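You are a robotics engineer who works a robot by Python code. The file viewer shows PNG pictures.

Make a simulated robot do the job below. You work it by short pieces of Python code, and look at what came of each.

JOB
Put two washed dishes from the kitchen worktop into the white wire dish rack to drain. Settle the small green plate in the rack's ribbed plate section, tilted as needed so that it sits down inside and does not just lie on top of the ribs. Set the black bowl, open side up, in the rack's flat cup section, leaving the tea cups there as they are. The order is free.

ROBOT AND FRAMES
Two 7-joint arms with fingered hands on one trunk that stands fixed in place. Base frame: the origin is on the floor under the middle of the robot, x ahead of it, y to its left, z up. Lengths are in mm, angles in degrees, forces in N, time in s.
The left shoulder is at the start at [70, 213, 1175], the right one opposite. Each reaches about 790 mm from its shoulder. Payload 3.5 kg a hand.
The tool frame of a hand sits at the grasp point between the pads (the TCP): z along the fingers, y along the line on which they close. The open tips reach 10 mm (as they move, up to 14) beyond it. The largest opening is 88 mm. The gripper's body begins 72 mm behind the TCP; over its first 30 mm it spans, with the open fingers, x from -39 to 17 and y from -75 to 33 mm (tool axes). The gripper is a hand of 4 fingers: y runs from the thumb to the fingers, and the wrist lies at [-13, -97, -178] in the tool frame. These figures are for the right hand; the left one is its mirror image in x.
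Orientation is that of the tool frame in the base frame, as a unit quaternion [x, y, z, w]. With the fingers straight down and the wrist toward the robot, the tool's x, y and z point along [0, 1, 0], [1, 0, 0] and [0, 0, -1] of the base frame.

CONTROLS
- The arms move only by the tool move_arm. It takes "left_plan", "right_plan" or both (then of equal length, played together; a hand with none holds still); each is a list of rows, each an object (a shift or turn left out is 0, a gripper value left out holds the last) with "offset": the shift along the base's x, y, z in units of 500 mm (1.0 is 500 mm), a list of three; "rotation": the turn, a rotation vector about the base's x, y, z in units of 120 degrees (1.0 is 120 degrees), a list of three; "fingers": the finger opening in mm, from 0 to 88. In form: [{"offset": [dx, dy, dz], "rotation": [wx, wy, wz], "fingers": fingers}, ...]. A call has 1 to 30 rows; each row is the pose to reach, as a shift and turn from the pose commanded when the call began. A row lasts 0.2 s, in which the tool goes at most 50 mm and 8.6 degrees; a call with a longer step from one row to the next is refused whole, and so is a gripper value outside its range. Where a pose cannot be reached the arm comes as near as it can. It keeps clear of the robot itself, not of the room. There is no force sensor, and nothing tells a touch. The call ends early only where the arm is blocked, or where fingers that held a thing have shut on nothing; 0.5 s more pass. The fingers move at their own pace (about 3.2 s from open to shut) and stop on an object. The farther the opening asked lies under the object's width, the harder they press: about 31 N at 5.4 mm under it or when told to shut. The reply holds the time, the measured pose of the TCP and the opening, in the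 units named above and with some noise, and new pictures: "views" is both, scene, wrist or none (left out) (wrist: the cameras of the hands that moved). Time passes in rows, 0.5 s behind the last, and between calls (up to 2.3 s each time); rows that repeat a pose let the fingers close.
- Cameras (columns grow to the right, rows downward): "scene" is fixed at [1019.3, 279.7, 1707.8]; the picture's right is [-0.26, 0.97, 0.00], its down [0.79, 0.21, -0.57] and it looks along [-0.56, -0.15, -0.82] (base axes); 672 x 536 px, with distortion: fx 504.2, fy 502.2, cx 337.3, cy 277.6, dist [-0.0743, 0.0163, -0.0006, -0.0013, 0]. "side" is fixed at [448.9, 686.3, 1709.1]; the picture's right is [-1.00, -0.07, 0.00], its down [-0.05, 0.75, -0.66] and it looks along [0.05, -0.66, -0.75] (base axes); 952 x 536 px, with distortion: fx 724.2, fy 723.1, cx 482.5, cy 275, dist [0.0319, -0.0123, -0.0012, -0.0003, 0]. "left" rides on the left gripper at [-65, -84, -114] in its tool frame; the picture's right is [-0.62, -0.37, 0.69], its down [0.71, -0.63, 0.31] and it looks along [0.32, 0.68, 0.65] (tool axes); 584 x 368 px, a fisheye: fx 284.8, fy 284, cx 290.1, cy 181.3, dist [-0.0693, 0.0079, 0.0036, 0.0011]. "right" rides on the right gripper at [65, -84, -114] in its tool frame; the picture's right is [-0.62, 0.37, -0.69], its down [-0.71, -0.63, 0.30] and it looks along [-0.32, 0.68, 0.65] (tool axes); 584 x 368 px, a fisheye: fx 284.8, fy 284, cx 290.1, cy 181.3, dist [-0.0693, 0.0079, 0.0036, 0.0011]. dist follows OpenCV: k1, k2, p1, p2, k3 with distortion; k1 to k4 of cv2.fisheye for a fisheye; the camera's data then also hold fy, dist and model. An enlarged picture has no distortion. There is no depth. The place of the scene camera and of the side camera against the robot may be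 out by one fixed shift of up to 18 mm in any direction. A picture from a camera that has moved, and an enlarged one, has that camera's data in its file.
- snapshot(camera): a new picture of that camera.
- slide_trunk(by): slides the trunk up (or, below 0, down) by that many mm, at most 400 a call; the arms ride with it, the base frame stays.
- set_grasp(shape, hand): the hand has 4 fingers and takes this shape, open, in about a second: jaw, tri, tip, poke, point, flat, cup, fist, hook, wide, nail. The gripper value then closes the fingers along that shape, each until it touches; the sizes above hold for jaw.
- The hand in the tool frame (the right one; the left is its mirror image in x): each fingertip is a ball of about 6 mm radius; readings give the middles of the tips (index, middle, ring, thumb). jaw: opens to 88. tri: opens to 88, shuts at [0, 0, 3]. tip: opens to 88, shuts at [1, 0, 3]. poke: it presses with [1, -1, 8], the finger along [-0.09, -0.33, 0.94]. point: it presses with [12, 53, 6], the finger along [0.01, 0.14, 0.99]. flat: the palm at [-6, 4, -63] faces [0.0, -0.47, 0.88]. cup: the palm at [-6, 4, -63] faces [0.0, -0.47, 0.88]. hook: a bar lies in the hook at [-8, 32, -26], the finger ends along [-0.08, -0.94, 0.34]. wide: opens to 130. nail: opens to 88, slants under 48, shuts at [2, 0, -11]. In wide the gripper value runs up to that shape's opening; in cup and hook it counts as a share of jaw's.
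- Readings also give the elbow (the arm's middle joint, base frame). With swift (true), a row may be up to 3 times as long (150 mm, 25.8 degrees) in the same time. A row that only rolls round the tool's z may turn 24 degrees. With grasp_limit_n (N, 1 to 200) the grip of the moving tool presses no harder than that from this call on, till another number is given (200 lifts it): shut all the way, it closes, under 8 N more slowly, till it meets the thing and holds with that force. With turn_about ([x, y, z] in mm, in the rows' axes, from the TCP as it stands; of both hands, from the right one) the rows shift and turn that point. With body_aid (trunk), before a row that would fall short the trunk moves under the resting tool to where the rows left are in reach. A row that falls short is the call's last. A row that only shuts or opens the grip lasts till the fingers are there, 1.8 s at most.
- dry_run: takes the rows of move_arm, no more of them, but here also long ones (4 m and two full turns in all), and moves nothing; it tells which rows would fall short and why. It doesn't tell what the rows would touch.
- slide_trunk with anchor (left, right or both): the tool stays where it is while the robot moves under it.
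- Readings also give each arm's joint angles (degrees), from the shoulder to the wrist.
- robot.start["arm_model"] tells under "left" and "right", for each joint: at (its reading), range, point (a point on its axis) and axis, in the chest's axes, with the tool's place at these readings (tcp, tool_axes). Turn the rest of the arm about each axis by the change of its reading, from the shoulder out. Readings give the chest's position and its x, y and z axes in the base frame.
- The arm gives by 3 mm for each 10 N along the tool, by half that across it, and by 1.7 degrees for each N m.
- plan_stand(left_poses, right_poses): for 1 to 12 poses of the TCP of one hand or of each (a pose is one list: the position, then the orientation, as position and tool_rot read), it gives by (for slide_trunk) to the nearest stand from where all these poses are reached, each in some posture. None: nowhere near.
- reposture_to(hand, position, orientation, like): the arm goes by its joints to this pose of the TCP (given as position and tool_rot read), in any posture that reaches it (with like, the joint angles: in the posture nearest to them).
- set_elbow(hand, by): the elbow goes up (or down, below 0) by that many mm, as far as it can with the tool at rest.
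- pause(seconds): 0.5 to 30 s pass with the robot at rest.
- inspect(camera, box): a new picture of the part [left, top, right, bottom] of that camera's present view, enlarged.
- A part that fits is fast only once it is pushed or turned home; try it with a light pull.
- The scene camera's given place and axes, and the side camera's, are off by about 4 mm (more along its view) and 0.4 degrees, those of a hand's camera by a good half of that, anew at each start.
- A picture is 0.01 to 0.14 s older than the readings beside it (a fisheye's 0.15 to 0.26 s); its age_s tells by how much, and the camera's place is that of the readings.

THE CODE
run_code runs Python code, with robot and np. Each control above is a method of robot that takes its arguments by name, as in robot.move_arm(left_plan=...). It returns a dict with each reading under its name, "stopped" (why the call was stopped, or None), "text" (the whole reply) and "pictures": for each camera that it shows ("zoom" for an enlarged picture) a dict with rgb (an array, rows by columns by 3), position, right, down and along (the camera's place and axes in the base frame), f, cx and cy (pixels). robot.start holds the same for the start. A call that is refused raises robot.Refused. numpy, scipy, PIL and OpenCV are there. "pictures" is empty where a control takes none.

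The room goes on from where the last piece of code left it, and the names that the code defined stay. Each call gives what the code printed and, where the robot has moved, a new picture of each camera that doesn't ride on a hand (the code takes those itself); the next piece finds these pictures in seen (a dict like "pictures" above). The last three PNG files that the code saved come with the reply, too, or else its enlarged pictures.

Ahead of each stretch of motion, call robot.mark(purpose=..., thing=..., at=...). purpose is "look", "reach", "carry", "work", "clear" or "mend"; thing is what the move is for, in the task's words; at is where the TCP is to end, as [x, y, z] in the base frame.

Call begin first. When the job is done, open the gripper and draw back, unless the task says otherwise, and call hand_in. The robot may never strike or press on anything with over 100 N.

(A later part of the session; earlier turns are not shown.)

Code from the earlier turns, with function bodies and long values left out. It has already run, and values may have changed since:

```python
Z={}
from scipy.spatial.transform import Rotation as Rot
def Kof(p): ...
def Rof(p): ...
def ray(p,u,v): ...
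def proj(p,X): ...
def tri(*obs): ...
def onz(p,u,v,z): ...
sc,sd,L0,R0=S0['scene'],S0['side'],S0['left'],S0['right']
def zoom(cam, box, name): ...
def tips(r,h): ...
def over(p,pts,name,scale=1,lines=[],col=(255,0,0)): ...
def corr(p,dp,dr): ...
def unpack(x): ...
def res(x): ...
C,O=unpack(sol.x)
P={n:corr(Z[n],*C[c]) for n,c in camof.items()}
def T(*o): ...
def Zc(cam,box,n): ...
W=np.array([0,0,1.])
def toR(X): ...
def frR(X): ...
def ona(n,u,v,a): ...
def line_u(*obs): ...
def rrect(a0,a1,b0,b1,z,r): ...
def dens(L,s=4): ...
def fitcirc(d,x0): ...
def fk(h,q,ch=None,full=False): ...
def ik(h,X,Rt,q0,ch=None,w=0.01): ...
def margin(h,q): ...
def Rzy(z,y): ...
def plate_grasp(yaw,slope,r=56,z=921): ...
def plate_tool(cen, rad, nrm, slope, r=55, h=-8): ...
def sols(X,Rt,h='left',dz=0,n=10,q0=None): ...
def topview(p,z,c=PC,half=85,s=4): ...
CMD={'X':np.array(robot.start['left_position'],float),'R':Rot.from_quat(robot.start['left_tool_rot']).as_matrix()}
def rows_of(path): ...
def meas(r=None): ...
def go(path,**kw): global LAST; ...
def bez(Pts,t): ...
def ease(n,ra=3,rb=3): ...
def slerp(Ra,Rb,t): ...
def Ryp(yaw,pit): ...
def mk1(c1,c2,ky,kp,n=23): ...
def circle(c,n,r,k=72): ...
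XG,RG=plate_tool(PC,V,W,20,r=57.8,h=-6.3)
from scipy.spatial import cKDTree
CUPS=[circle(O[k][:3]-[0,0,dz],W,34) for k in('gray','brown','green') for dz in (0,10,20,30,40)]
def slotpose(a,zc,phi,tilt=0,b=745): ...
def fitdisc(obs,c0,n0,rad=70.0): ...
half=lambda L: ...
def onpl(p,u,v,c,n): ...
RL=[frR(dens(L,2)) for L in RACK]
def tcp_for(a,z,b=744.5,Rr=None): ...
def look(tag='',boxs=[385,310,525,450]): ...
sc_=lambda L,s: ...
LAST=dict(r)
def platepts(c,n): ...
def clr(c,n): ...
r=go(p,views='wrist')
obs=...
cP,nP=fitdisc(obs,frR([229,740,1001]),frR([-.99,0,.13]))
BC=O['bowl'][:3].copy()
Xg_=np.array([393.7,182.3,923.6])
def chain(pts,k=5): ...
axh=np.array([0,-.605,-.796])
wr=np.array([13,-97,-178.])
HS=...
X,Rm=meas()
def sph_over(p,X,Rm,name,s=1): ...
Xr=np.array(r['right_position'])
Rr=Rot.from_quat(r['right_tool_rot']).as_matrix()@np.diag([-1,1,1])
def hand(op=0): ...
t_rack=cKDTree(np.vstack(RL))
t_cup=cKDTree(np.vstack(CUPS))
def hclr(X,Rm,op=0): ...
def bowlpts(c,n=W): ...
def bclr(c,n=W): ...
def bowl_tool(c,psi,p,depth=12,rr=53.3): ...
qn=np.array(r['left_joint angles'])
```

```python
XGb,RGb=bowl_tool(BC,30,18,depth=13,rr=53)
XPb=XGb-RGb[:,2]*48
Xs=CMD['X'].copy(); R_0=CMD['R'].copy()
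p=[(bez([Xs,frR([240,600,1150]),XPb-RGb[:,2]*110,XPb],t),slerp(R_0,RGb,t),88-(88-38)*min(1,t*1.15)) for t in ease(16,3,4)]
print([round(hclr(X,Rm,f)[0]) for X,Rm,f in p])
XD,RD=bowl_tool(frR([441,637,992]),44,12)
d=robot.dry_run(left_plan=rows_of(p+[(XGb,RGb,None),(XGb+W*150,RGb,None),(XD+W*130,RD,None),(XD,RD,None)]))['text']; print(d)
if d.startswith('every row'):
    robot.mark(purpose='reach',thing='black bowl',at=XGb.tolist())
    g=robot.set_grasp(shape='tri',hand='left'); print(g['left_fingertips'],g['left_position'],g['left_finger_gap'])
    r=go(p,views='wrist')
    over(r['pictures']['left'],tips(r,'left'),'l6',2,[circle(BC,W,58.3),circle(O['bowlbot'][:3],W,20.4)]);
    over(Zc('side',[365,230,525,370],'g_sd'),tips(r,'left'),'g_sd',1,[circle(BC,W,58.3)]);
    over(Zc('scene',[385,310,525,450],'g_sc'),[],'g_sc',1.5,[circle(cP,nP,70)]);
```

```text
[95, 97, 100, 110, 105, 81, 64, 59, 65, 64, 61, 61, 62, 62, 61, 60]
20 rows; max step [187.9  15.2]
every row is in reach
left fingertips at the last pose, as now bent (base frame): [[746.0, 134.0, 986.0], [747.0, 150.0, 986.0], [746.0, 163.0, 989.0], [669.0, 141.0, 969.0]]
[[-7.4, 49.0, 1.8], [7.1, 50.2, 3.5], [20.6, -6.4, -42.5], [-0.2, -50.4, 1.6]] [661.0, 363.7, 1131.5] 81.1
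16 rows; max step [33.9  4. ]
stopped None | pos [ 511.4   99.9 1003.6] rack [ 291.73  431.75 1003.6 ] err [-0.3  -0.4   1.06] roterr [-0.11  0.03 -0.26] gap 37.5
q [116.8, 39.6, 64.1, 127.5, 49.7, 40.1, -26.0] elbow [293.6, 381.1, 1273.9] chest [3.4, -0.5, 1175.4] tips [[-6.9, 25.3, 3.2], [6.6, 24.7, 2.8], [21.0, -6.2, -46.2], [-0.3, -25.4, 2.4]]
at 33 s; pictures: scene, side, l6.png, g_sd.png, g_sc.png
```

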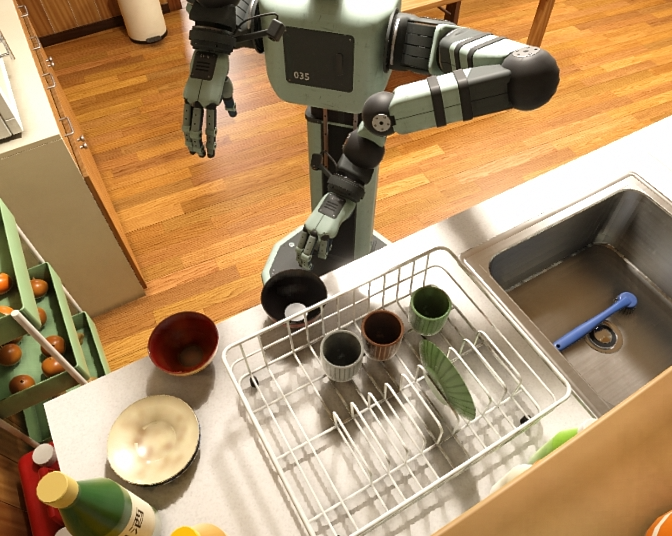

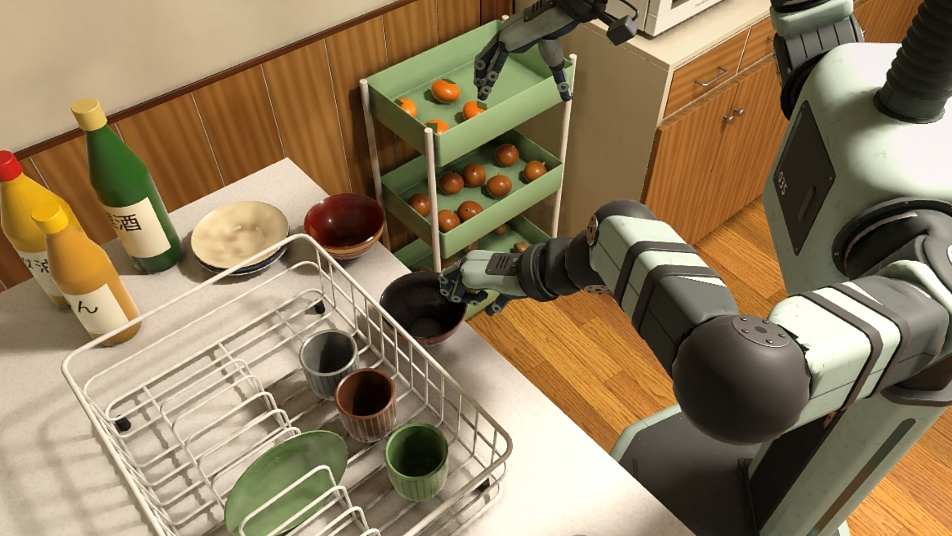

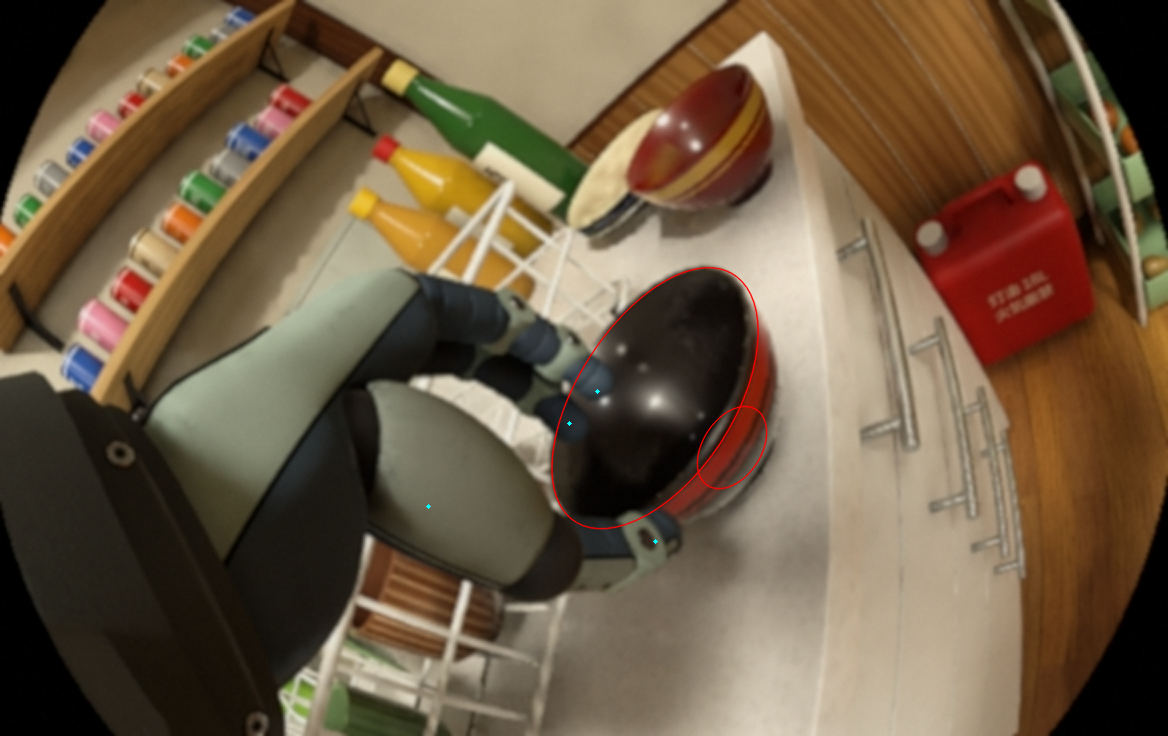

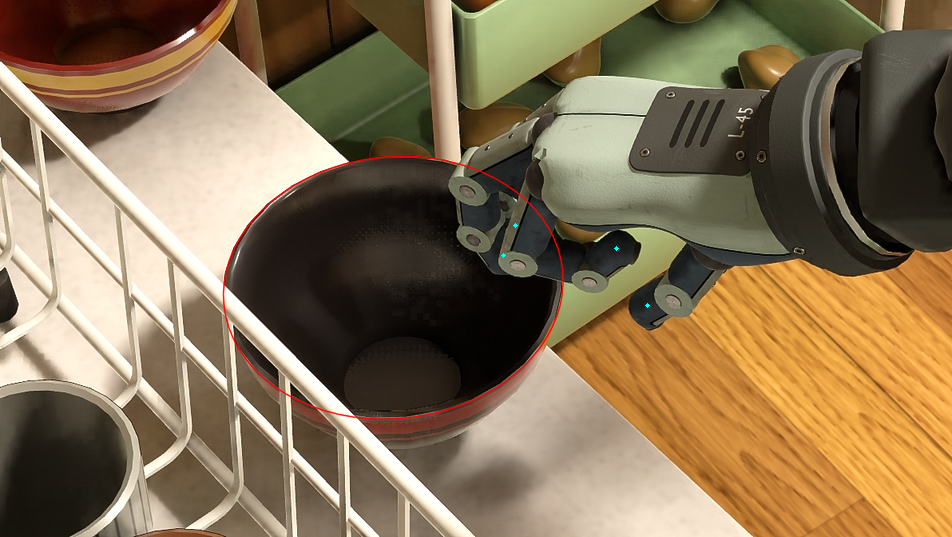

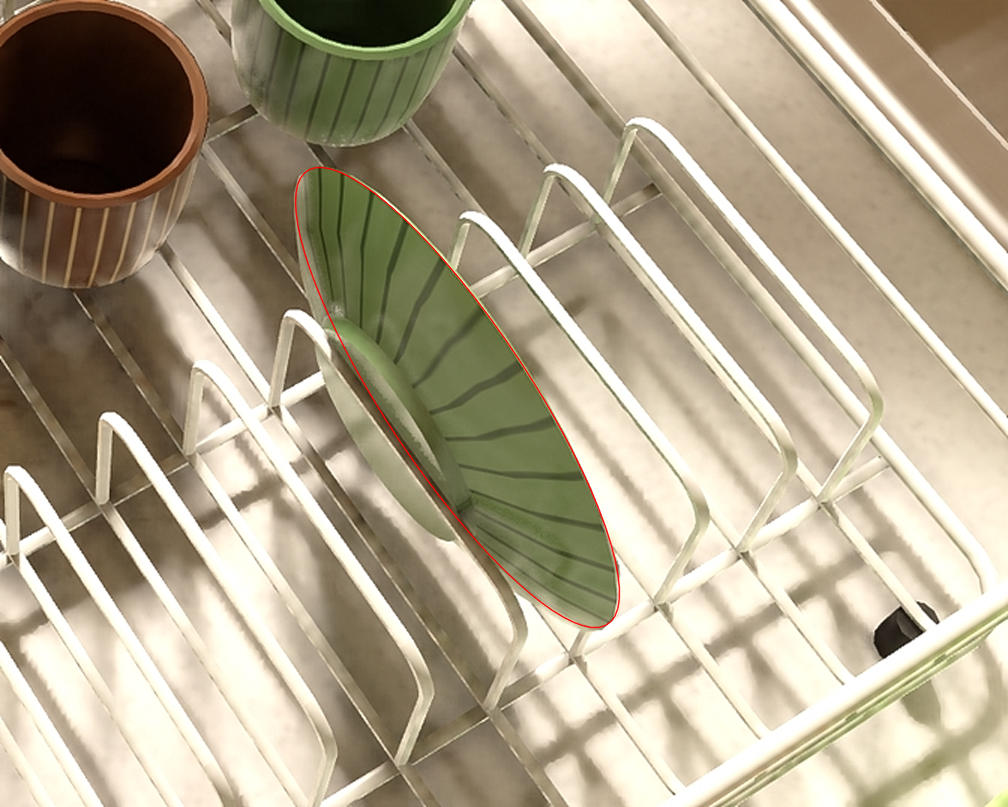

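```python
Xs=CMD['X'].copy()
p=[(Xs+(XGb-Xs)*t,RGb,38-16*t) for t in ease(6,2,3)]+[(XGb,RGb,0)]
r=go(p,views='wrist')
over(r['pictures']['left'],tips(r,'left'),'l6',2,[circle(BC,W,58.3)]);
over(Zc('side',[365,230,525,370],'g_sd'),tips(r,'left'),'g_sd',1,[circle(BC,W,58.3)]);
over(Zc('scene',[245,240,355,340],'g_sc'),tips(r,'left'),'g_sc',1,[circle(BC,W,58.3)]);
```

```text
7 rows; max step [13.7  0. ]
stopped None | pos [524.5  96.  957.9] rack [303.76 438.23 957.9 ] err [-1.11 -1.33  1.01] roterr [ 0.08 -0.1  -0.15] gap 0.1
q [109.5, 38.4, 60.4, 122.6, 39.0, 45.2, -35.4] elbow [307.7, 375.7, 1243.7] chest [3.4, -0.5, 1175.5] tips [[-6.5, 5.4, 2.6], [6.8, 6.0, 2.9], [20.4, -5.5, -50.5], [-0.4, -4.9, 2.0]]
at 36 s; pictures: scene, side, l6.png, g_sd.png, g_sc.png
```

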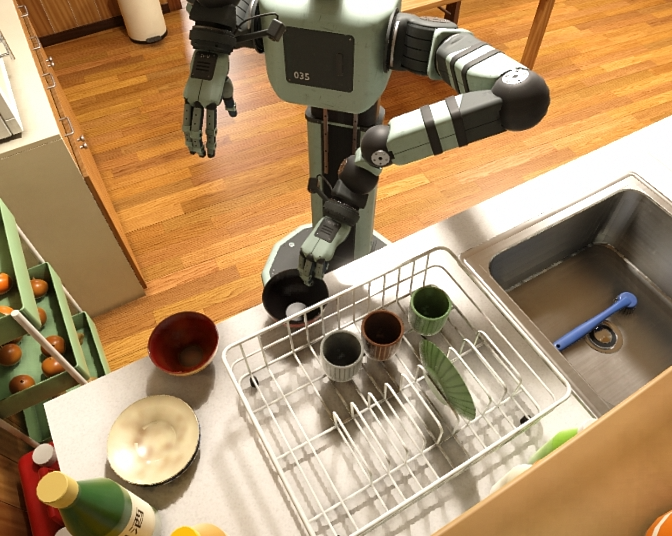

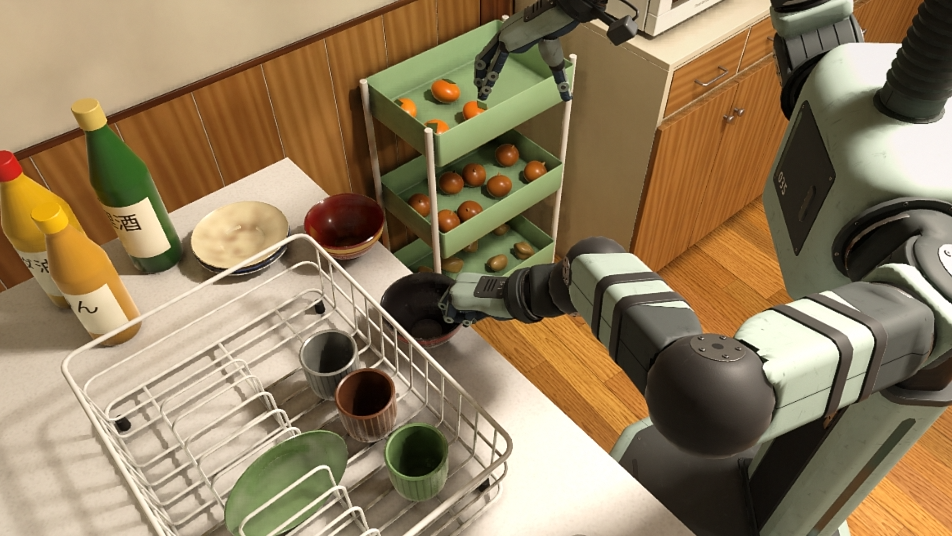

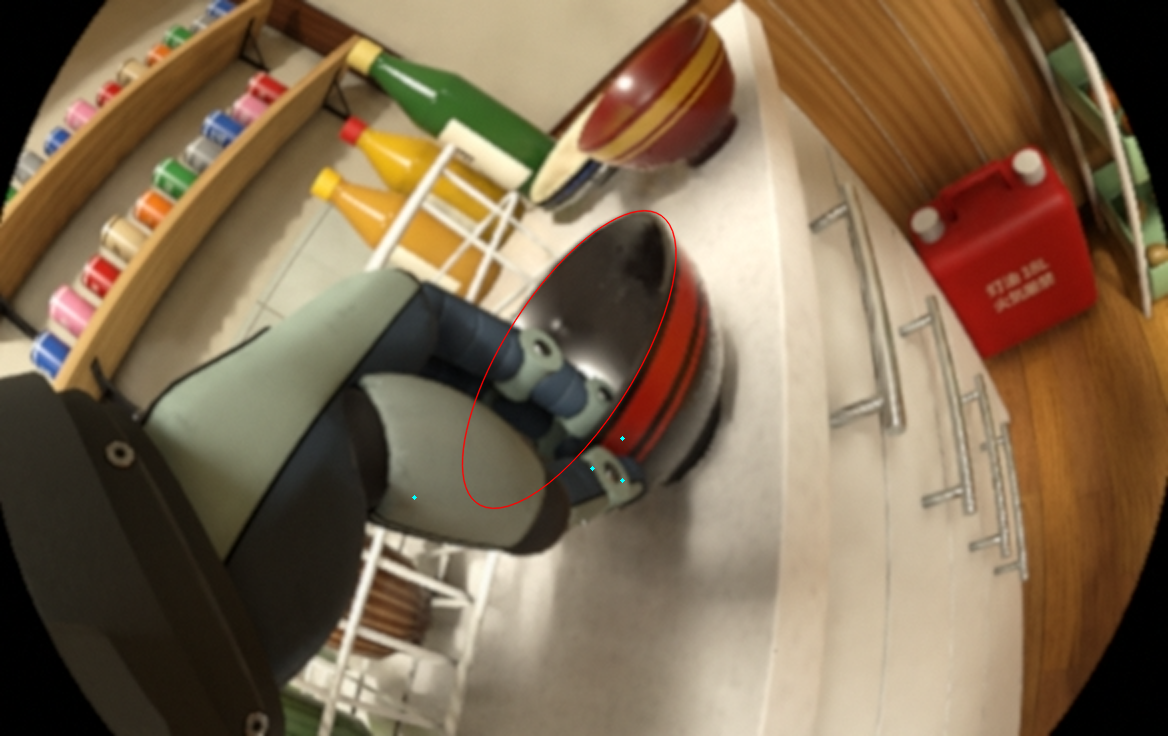

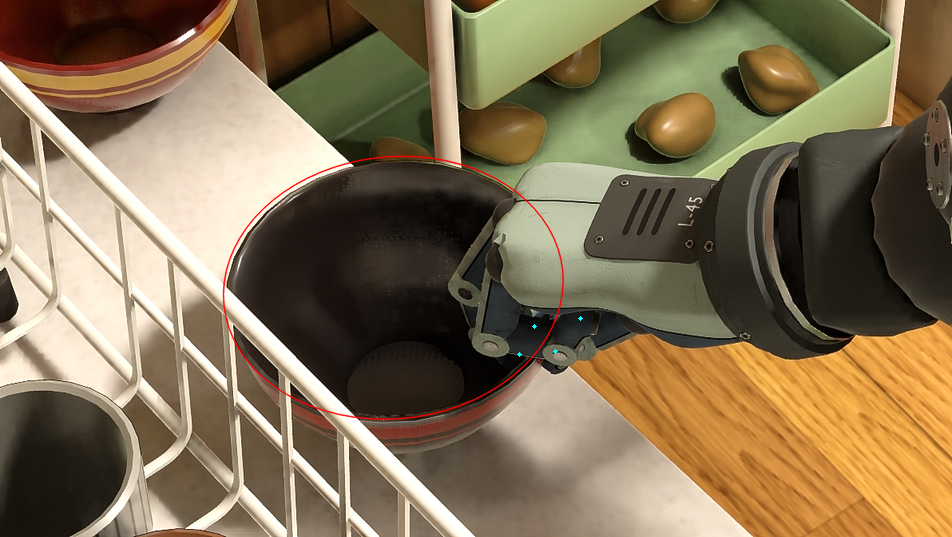

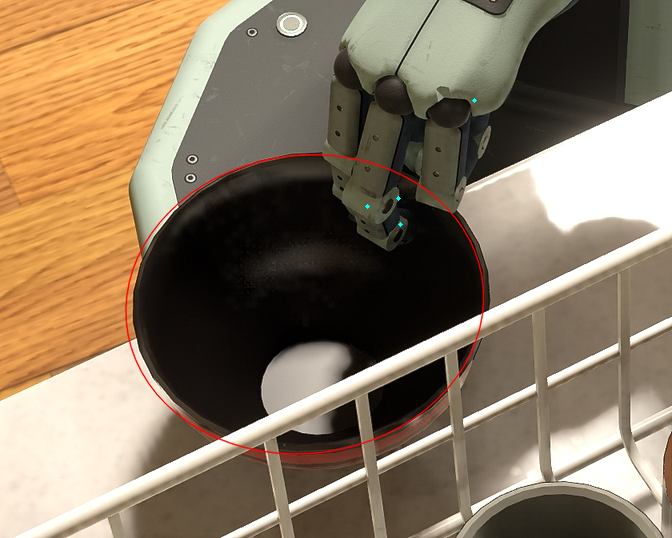

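```python
X,Rm=meas(); bc_t=Rm.T@(BC+frR([-2,0.5,0])-X); bn_t=Rm.T@W
robot.mark(purpose='carry',thing='black bowl',at=XD.tolist())
XLb=XGb+frR([0,-13,45])
r=go([(bez([XGb,XGb+frR([0,-3,18]),XLb],t),RGb,None) for t in ease(5,3,2)],views='wrist')
X,Rm=meas(); cc=circle(X+Rm@bc_t,Rm@bn_t,58.3)
over(r['pictures']['left'],tips(r,'left'),'l6',2,[cc]);
over(Zc('side',[365,205,525,345],'g_sd'),tips(r,'left'),'g_sd',1,[cc]);
over(Zc('scene',[240,220,350,320],'g_sc'),tips(r,'left'),'g_sc',1,[cc]);
```

```text
5 rows; max step [13.8  0. ]
stopped None | pos [ 515.5   85.7 1003.2] rack [ 304.66  424.58 1003.2 ] err [-0.22 -1.98  1.31] roterr [-0.02 -0.09 -0.26] gap 0.1
q [116.0, 36.4, 64.9, 125.6, 50.6, 40.3, -24.1] elbow [303.6, 367.1, 1275.6] chest [4.5, -0.4, 1176.1] tips [[-6.5, 5.4, 2.6], [6.8, 6.0, 2.9], [20.9, -3.5, -55.6], [0.3, -4.1, 2.1]]
at 38 s; pictures: scene, side, l6.png, g_sd.png, g_sc.png
```

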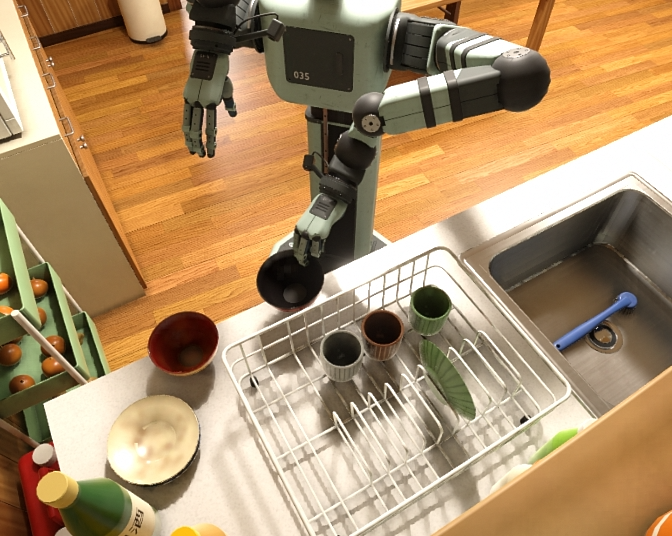

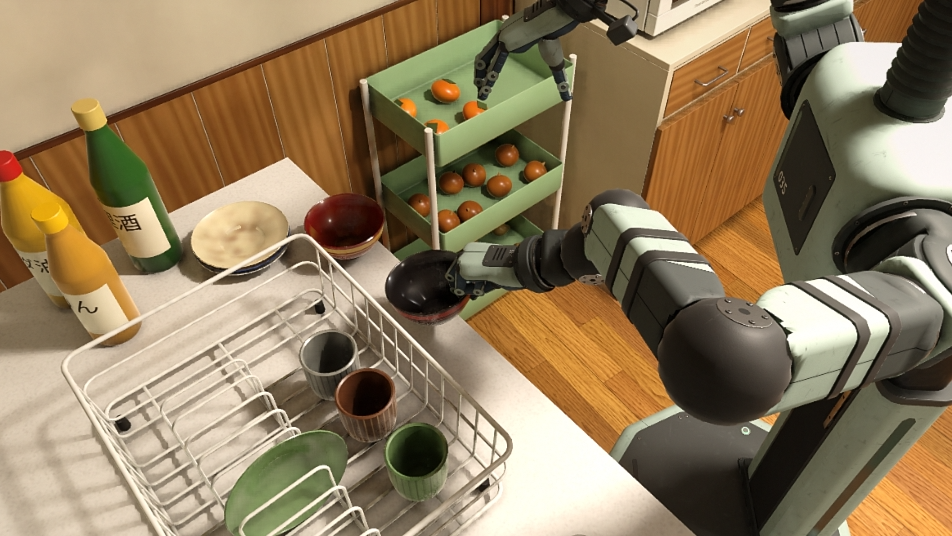

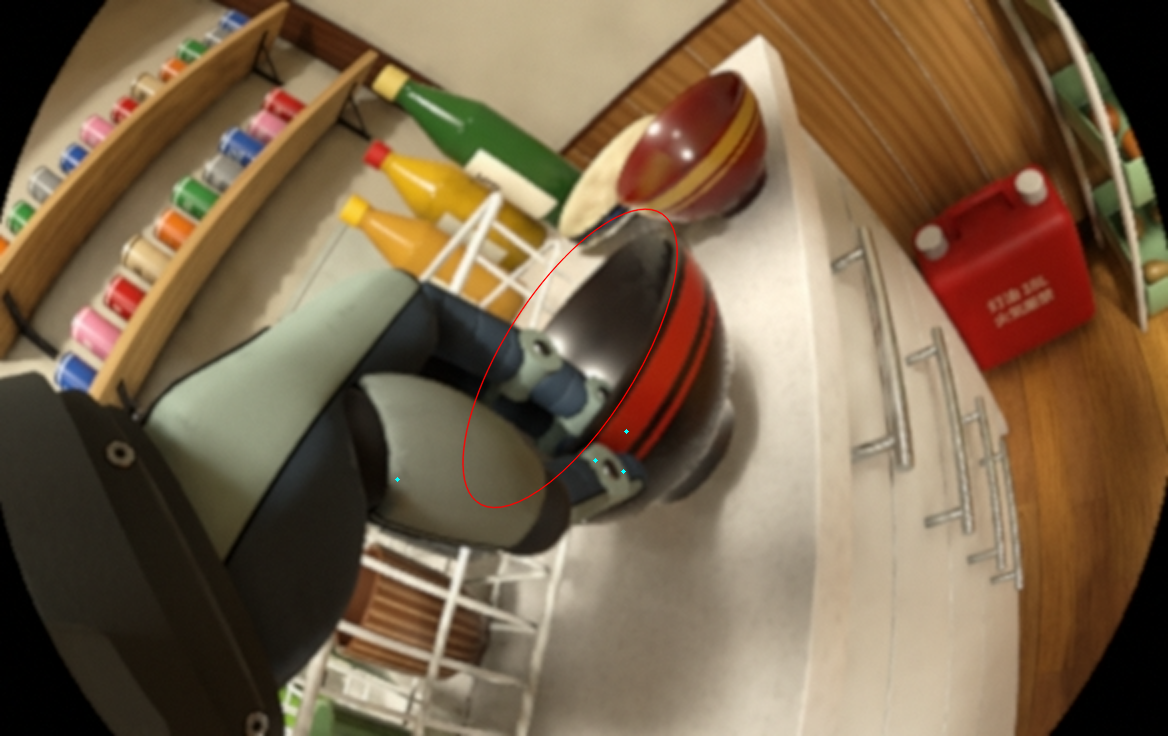

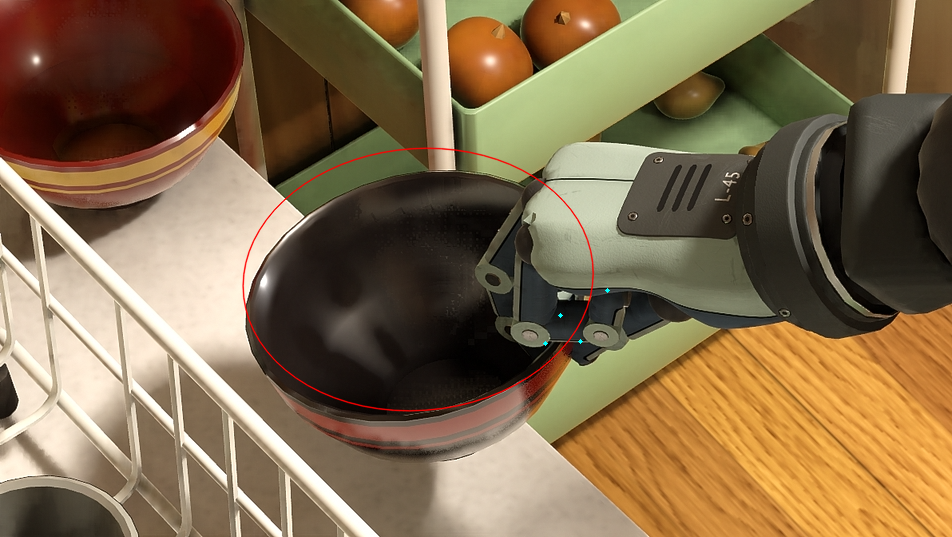

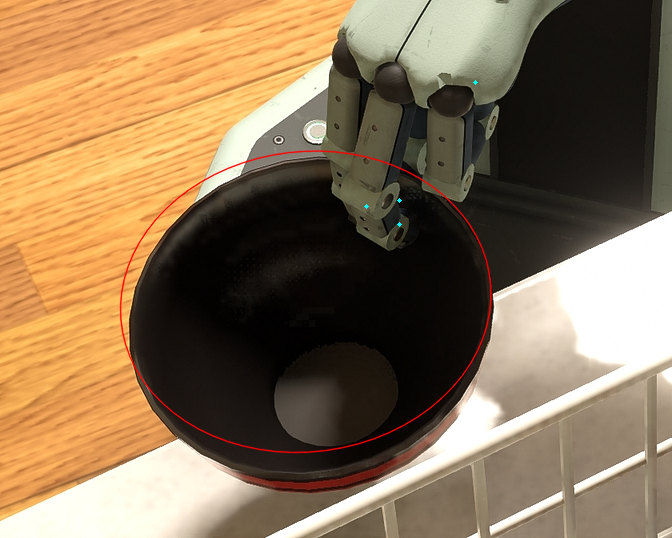

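```python
obs=[(P['g_sd'],[(245,320),(256,275),(290,228),(345,192),(410,173),(470,172),(520,184),(255,360),(290,396),(345,418),(410,421),(480,403),(535,370)]),
(P['g_sc'],[(129,330),(138,280),(168,228),(215,187),(270,163),(320,157),(460,212),(485,255),(493,305),(480,365),(440,425),(380,466),(310,481),(240,471),(180,436),(142,385)]),
(r['pictures']['left'],half([(545,325),(580,285),(620,245),(655,225),(673,235),(675,280),(655,345),(625,398)]))]
for ob in (obs[:2],obs):
    c,n=fitdisc(ob,X+Rm@bc_t,Rm@bn_t,58.3); print(toR(c),toR(n),Rm.T@(c-X),Rm.T@n,np.degrees(np.arccos(n[2])))
bc0_t,bn0_t=bc_t.copy(),bn_t.copy()
bc_t,bn_t=Rm.T@(c-X),Rm.T@n
print(bc0_t,bn0_t)
def touchdown(a,b,psi,pp):
    # TCP pose at first touch such that the bowl, rocked flat about its foot edge, is centred at a,b
    Rr=Ryp(psi-44.9,pp); n=Rr@bn_t; ft=circle(Rr@bc_t-n*60,n,23,360); k=ft[np.argmin(ft[:,2])]
    e=np.array([n[0],n[1],0]); e/=np.linalg.norm(e)
    K=frR([a,b,932])+e*23; Xt=K-k
    ax=np.cross(n,W); Rf=Rot.from_rotvec(ax/np.linalg.norm(ax)*np.arccos(n[2])).as_matrix()
    return Xt,Rr,K+Rf@(Xt-K)
for a,b in [(438,634),(440,636)]:
  for psi in (40,44):
    for pp in (12,16,20):
        Xt,Rr,Xf=touchdown(a,b,psi,pp)
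        print(a,b,psi,pp,'touch',toR(Xt).round(),np.round(hclr(Xt,Rr)),np.round(bclr(Xt+Rr@bc_t,Rr@bn_t)),'flat',toR(Xf).round(),np.round(hclr(Xf,Rr,16)),np.round(bclr(frR([a,b,992]))))
```

```text
rms 0.36 max 1.07
[ 349.4   454.78 1008.  ] [0.13 0.07 0.99] [ 4.02 52.67 12.14] [-0.    0.44 -0.9 ] 8.24212710088809
rms 0.63 max 1.42
[ 349.29  454.94 1008.33] [0.11 0.06 0.99] [ 4.21 52.76 11.81] [-0.    0.43 -0.9 ] 7.306717197942662
[ 2.17 54.23  5.15] [ 0.    0.31 -0.95]
438 634 40 12 touch [411. 605. 996.] [25. 17.] [ 2. 22.] flat [400. 597. 980.] [12. 10.] [11.  9.]
438 634 40 16 touch [407. 602. 992.] [18. 13.] [ 6. 18.] flat [400. 597. 980.] [ 9. 10.] [11.  9.]
438 634 40 20 touch [404. 600. 987.] [11. 11.] [ 9. 14.] flat [400. 597. 980.] [ 6. 10.] [11.  9.]
438 634 44 12 touch [413. 603. 996.] [22. 18.] [ 3. 22.] flat [403. 594. 980.] [ 7. 14.] [11.  9.]
438 634 44 16 touch [410. 600. 992.] [14. 15.] [ 6. 18.] flat [403. 594. 980.] [ 4. 14.] [11.  9.]
438 634 44 20 touch [407. 598. 987.] [ 7. 11.] [10. 13.] flat [403. 594. 980.] [ 1. 14.] [11.  9.]
440 636 40 12 touch [413. 607. 996.] [27. 18.] [ 1. 25.] flat [402. 599. 980.] [14. 10.] [10. 11.]
440 636 40 16 touch [409. 604. 992.] [20. 14.] [ 4. 21.] flat [402. 599. 980.] [11. 10.] [10. 11.]
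440 636 40 20 touch [406. 602. 987.] [13. 11.] [ 8. 16.] flat [402. 599. 980.] [ 8. 10.] [10. 11.]
440 636 44 12 touch [415. 605. 996.] [24. 21.] [ 2. 24.] flat [405. 596. 980.] [ 9. 16.] [10. 11.]
440 636 44 16 touch [412. 602. 992.] [16. 17.] [ 5. 20.] flat [405. 596. 980.] [ 6. 16.] [10. 11.]
440 636 44 20 touch [409. 600. 987.] [ 8. 14.] [ 8. 16.] flat [405. 596. 980.] [ 3. 16.] [10. 11.]
at 38 s; pictures: none, as the robot has not moved
```

```python
Xt,RT,Xf=touchdown(438.5,637,41.5,18)
XH=Xt+frR([-4,0,58])
carry=[(bez([XLb,frR([306,420,1125]),frR([375,540,1190]),XH+W*75,XH],t),slerp(RGb,RT,min(1,t*1.25)),None) for t in ease(20,3,5)]
def bowlpts(c,n=W): return np.vstack([circle(c-n*h,n,rr) for rr,h in[(58.3,0),(55,12),(49,25),(40,40),(23,60),(10,60)]])
for X_,R_,f in carry: print(toR(X_).round(),np.round(bclr(X_+R_@bc_t,R_@bn_t)),np.round(hclr(X_,R_)),'cam-to-right-hand',np.linalg.norm(tips(r,'right')-(X_+R_@[-68,-90,-120]),axis=1).min().round(), cKDTree(bowlpts(X_+R_@bc_t,R_@bn_t)).query(tips(r,'right'))[0].min().round())
print(robot.dry_run(left_plan=rows_of(carry+[(Xt,RT,None),(Xf,Ryp(41.5-44.9,14),None)]))['text'])
```

```text
[ 305.  426. 1009.] [24. 64.] [ 70. 121.] cam-to-right-hand 156.0 204.0
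[ 306.  427. 1024.] [21. 66.] [ 73. 123.] cam-to-right-hand 145.0 191.0
[ 309.  430. 1045.] [21. 69.] [ 74. 125.] cam-to-right-hand 132.0 174.0
[ 314.  438. 1069.] [24. 73.] [ 74. 127.] cam-to-right-hand 119.0 158.0
[ 321.  450. 1090.] [27. 76.] [ 77. 128.] cam-to-right-hand 113.0 149.0
[ 329.  464. 1107.] [28. 79.] [ 81. 128.] cam-to-right-hand 114.0 148.0
[ 339.  480. 1121.] [32. 77.] [ 85. 128.] cam-to-right-hand 120.0 154.0
[ 348.  497. 1130.] [39. 78.] [ 90. 128.] cam-to-right-hand 123.0 165.0
[ 358.  514. 1135.] [46. 78.] [ 94. 127.] cam-to-right-hand 121.0 180.0
[ 367.  531. 1136.] [49. 78.] [ 93. 124.] cam-to-right-hand 123.0 196.0
[ 375.  547. 1134.] [51. 75.] [ 90. 120.] cam-to-right-hand 126.0 213.0
[ 383.  562. 1128.] [53. 71.] [ 85. 113.] cam-to-right-hand 131.0 230.0
[ 389.  575. 1118.] [56. 64.] [ 80. 104.] cam-to-right-hand 137.0 246.0
[ 395.  586. 1106.] [53. 55.] [74. 92.] cam-to-right-hand 143.0 261.0
[ 399.  594. 1091.] [42. 47.] [67. 77.] cam-to-right-hand 151.0 275.0
[ 401.  599. 1078.] [31. 42.] [60. 64.] cam-to-right-hand 157.0 285.0
[ 402.  602. 1066.] [24. 38.] [54. 53.] cam-to-right-hand 163.0 292.0
[ 403.  603. 1057.] [19. 32.] [49. 45.] cam-to-right-hand 166.0 297.0
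[ 403.  603. 1051.] [15. 29.] [46. 39.] cam-to-right-hand 169.0 300.0
[ 403.  603. 1047.] [14. 28.] [44. 36.] cam-to-right-hand 170.0 302.0
22 rows; max step [58.1  4. ]
every row is in reach
left fingertips at the last pose, as now bent (base frame): [[711.0, 133.0, 979.0], [713.0, 147.0, 979.0], [690.0, 162.0, 1033.0], [703.0, 140.0, 978.0]]
at 38 s; pictures: scene, side
```

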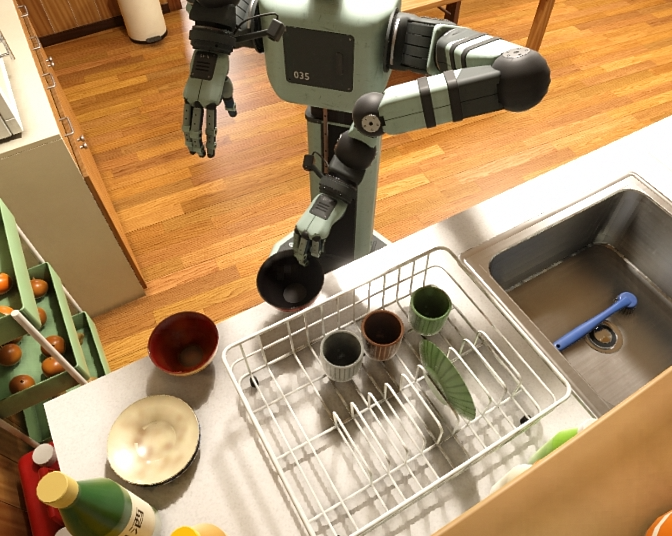

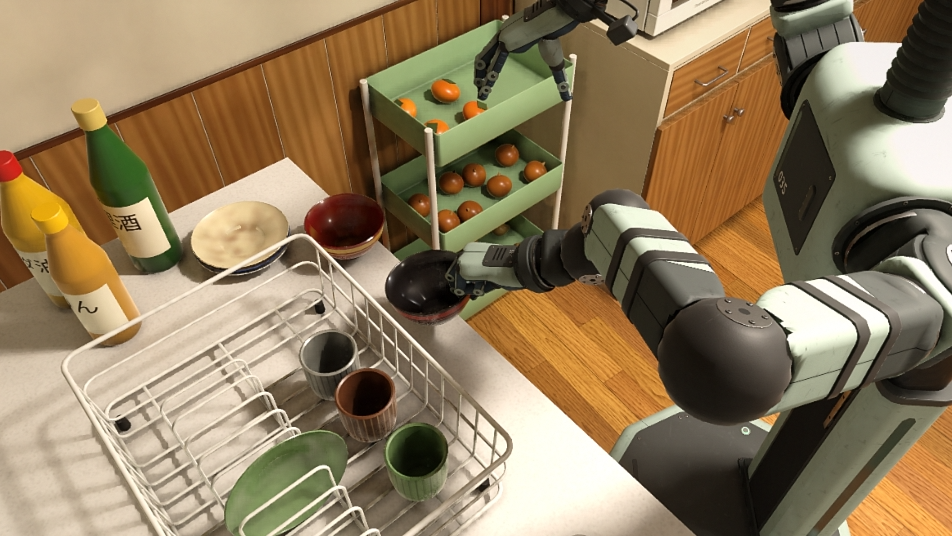

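```python
r=go(carry,views='wrist')
def lookb():
    X,Rm=meas(); cc=circle(X+Rm@bc_t,Rm@bn_t,58.3); print('bowl',toR(X+Rm@bc_t))
    over(LAST['pictures']['left'],[],'l6',2,[cc,RL[0]]);
    over(Zc('side',[200,250,420,410],'g_sd'),[],'g_sd',1,[cc,CUPS[0]]);
    over(Zc('scene',[230,300,390,460],'g_sc'),[],'g_sc',1.5,[cc,CUPS[0]]);
lookb()
```

```text
20 rows; max step [26.4  0.9]
stopped None | pos [ 710.4  143.5 1047.4] rack [ 401.91  603.1  1047.4 ] err [-1.13 -0.14  0.01] roterr [ 0.09  0.21 -0.01] gap 0.1
q [112.2, 24.2, 63.0, 74.1, 40.9, 16.7, -43.4] elbow [333.4, 310.9, 1270.2] chest [3.9, 1.3, 1174.8] tips [[-6.5, 5.4, 2.6], [6.8, 6.0, 2.9], [20.9, -3.5, -55.6], [0.3, -4.1, 2.1]]
bowl [ 439.46  641.9  1052.4 ]
at 42 s; pictures: scene, side, l6.png, g_sd.png, g_sc.png
```

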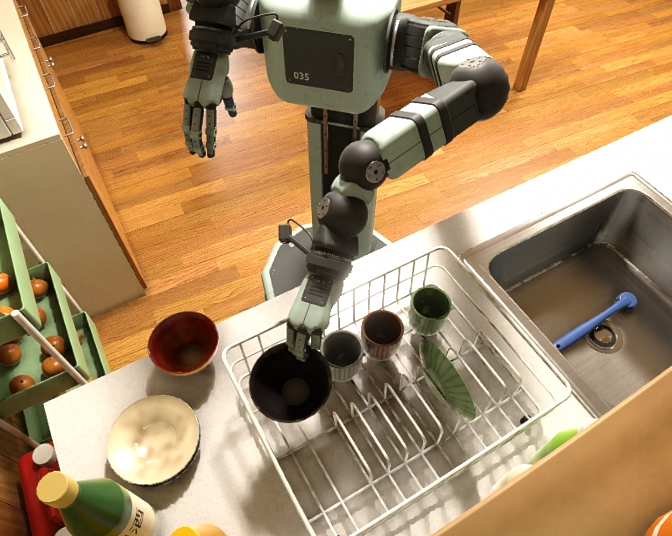

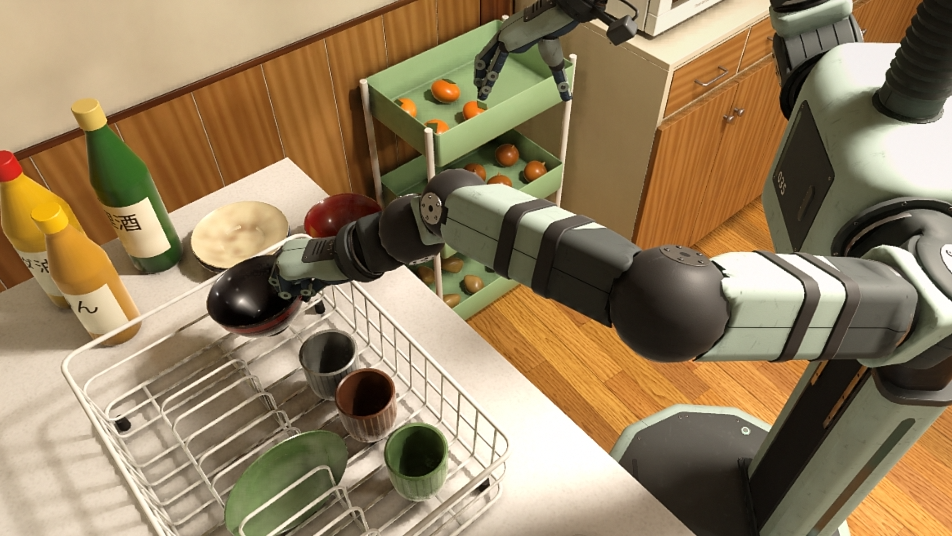

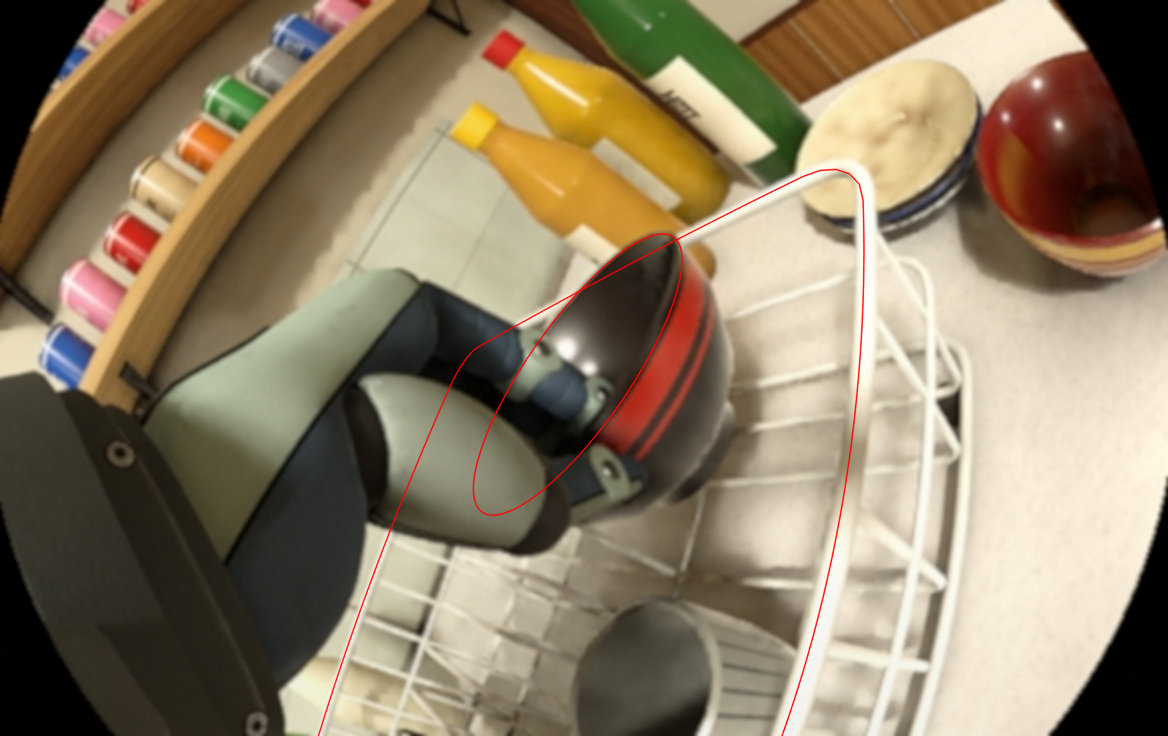

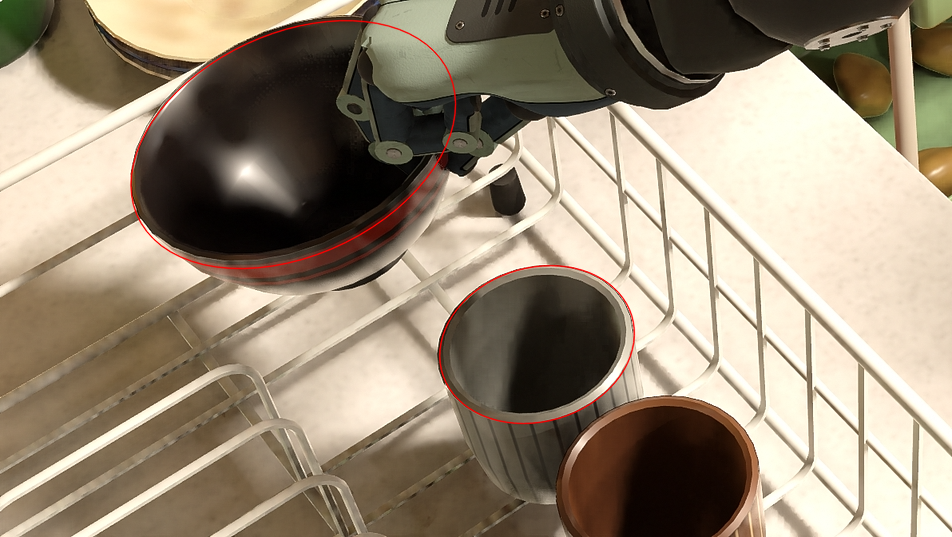

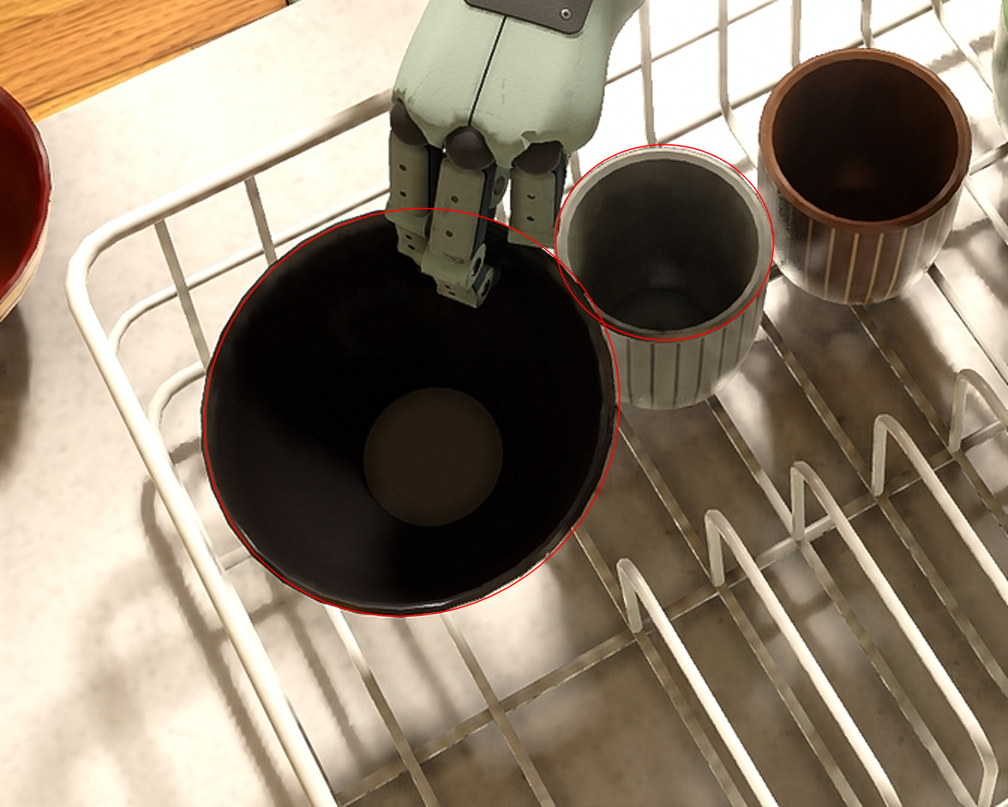

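```python
Zc('side',[365,205,525,345],'h_sd'); Zc('scene',[240,220,350,320],'h_sc')
for nm,a,b in [('PIP',(529,335),(467,180)),('DIP',(600,335),(492,120))]:
    Xp,e=T(('h_sd',*a),('h_sc',*b)); print(nm,RGb.T@(Xp-[515.5,85.7,1003.2]),e)
Zc('side',[365,230,525,370],'h_sd2')
for nm,a in [('PIP open38',(518,265)),('DIP open38',(591,283))]:
    Xo=np.array([511.4,99.9,1003.6]); Xp=onpl(P['h_sd2'],*a,Xo+RGb[:,0]*33,RGb[:,0]); print(nm,RGb.T@(Xp-Xo))
_hand=hand
def hand(op=0):
    H=_hand(op); H=H[~((H[:,0]==27)&(H[:,2]>-66))]
    k=min(1,op/20)
    return np.vstack([H,chain([[28,24,-65,9],[28,30,-36,9.5],[27,3,-40+6*k,9],[21,-4,-55+9*k,7]])])
for a,b in [(438.5,637),(441,636),(443,636),(443,639)]:
  for psi in (41.5,45):
    for pp in (10,14):
      for roll in (0,6):
        Xt_,Rr,Xf_=touchdown(a,b,psi,18); R2=Ryp(psi-44.9,pp)@Rot.from_rotvec([0,np.radians(roll),0]).as_matrix()
        print(a,b,psi,pp,roll,'touch',np.round(hclr(Xt_,Rr)),np.round(bclr(Xt_+Rr@bc_t,Rr@bn_t)),'flat',toR(Xf_).round(),np.round(hclr(Xf_,R2,0)),np.round(hclr(Xf_,R2,16)),np.round(bclr(frR([a,b,992]))[1]))
import os
for f in ('h_sd.png','h_sc.png','h_sd2.png'): os.remove(f)
```

```text
PIP [ 31.3   12.26 -30.75] [0.3 0.3]
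DIP [ 27.1   -7.85 -41.23] [0.2 0.2]
PIP open38 [ 33.    19.05 -32.08]
DIP open38 [ 33.    -3.76 -40.24]
438.5 637 41.5 10 0 touch [16. 13.] [ 1. 17.] flat [402. 599. 980.] [16.  5.] [15.  2.] 10.0
438.5 637 41.5 10 6 touch [16. 13.] [ 1. 17.] flat [402. 599. 980.] [11.  9.] [10.  5.] 10.0
438.5 637 41.5 14 0 touch [16. 13.] [ 1. 17.] flat [402. 599. 980.] [12.  4.] [12.  1.] 10.0
438.5 637 41.5 14 6 touch [16. 13.] [ 1. 17.] flat [402. 599. 980.] [7. 7.] [7. 4.] 10.0
438.5 637 45 10 0 touch [12. 14.] [ 0. 17.] flat [404. 597. 980.] [12.  6.] [11.  3.] 10.0
438.5 637 45 10 6 touch [12. 14.] [ 0. 17.] flat [404. 597. 980.] [ 7. 10.] [6. 7.] 10.0
438.5 637 45 14 0 touch [12. 14.] [ 0. 17.] flat [404. 597. 980.] [8. 5.] [8. 1.] 10.0
438.5 637 45 14 6 touch [12. 14.] [ 0. 17.] flat [404. 597. 980.] [4. 9.] [3. 5.] 10.0
441 636 41.5 10 0 touch [15. 14.] [ 1. 19.] flat [404. 598. 980.] [15.  7.] [14.  4.] 12.0
441 636 41.5 10 6 touch [15. 14.] [ 1. 19.] flat [404. 598. 980.] [10. 10.] [9. 7.] 12.0
441 636 41.5 14 0 touch [15. 14.] [ 1. 19.] flat [404. 598. 980.] [11.  5.] [11.  2.] 12.0
441 636 41.5 14 6 touch [15. 14.] [ 1. 19.] flat [404. 598. 980.] [6. 9.] [6. 5.] 12.0
441 636 45 10 0 touch [11. 15.] [ 1. 19.] flat [407. 596. 980.] [11.  8.] [10.  5.] 12.0
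441 636 45 10 6 touch [11. 15.] [ 1. 19.] flat [407. 596. 980.] [ 6. 12.] [5. 8.] 12.0
441 636 45 14 0 touch [11. 15.] [ 1. 19.] flat [407. 596. 980.] [7. 6.] [7. 3.] 12.0
441 636 45 14 6 touch [11. 15.] [ 1. 19.] flat [407. 596. 980.] [ 3. 10.] [2. 7.] 12.0
443 636 41.5 10 0 touch [15. 15.] [ 1. 21.] flat [406. 598. 980.] [15.  8.] [14.  5.] 14.0
443 636 41.5 10 6 touch [15. 15.] [ 1. 21.] flat [406. 598. 980.] [10. 12.] [9. 9.] 14.0
443 636 41.5 14 0 touch [15. 15.] [ 1. 21.] flat [406. 598. 980.] [11.  6.] [11.  4.] 14.0
443 636 41.5 14 6 touch [15. 15.] [ 1. 21.] flat [406. 598. 980.] [ 6. 10.] [6. 7.] 14.0
443 636 45 10 0 touch [11. 16.] [ 1. 21.] flat [409. 596. 980.] [11.  9.] [10.  7.] 14.0
443 636 45 10 6 touch [11. 16.] [ 1. 21.] flat [409. 596. 980.] [ 6. 13.] [ 5. 10.] 14.0
443 636 45 14 0 touch [11. 16.] [ 1. 21.] flat [409. 596. 980.] [7. 8.] [7. 5.] 14.0
443 636 45 14 6 touch [11. 16.] [ 1. 21.] flat [409. 596. 980.] [ 3. 11.] [2. 9.] 14.0
443 639 41.5 10 0 touch [18. 15.] [ 1. 22.] flat [406. 601. 980.] [18.  8.] [17.  6.] 15.0
443 639 41.5 10 6 touch [18. 15.] [ 1. 22.] flat [406. 601. 980.] [13. 12.] [12.  9.] 15.0
443 639 41.5 14 0 touch [18. 15.] [ 1. 22.] flat [406. 601. 980.] [14.  6.] [14.  4.] 15.0
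443 639 41.5 14 6 touch [18. 15.] [ 1. 22.] flat [406. 601. 980.] [ 9. 10.] [9. 7.] 15.0
443 639 45 10 0 touch [14. 16.] [ 1. 22.] flat [409. 599. 980.] [14.  9.] [13.  7.] 15.0
443 639 45 10 6 touch [14. 16.] [ 1. 22.] flat [409. 599. 980.] [ 9. 13.] [ 8. 10.] 15.0
443 639 45 14 0 touch [14. 16.] [ 1. 22.] flat [409. 599. 980.] [10.  7.] [10.  5.] 15.0
443 639 45 14 6 touch [14. 16.] [ 1. 22.] flat [409. 599. 980.] [ 6. 11.] [5. 8.] 15.0
at 42 s; pictures: 106_zoom.png, 107_zoom.png, 108_zoom.png
```

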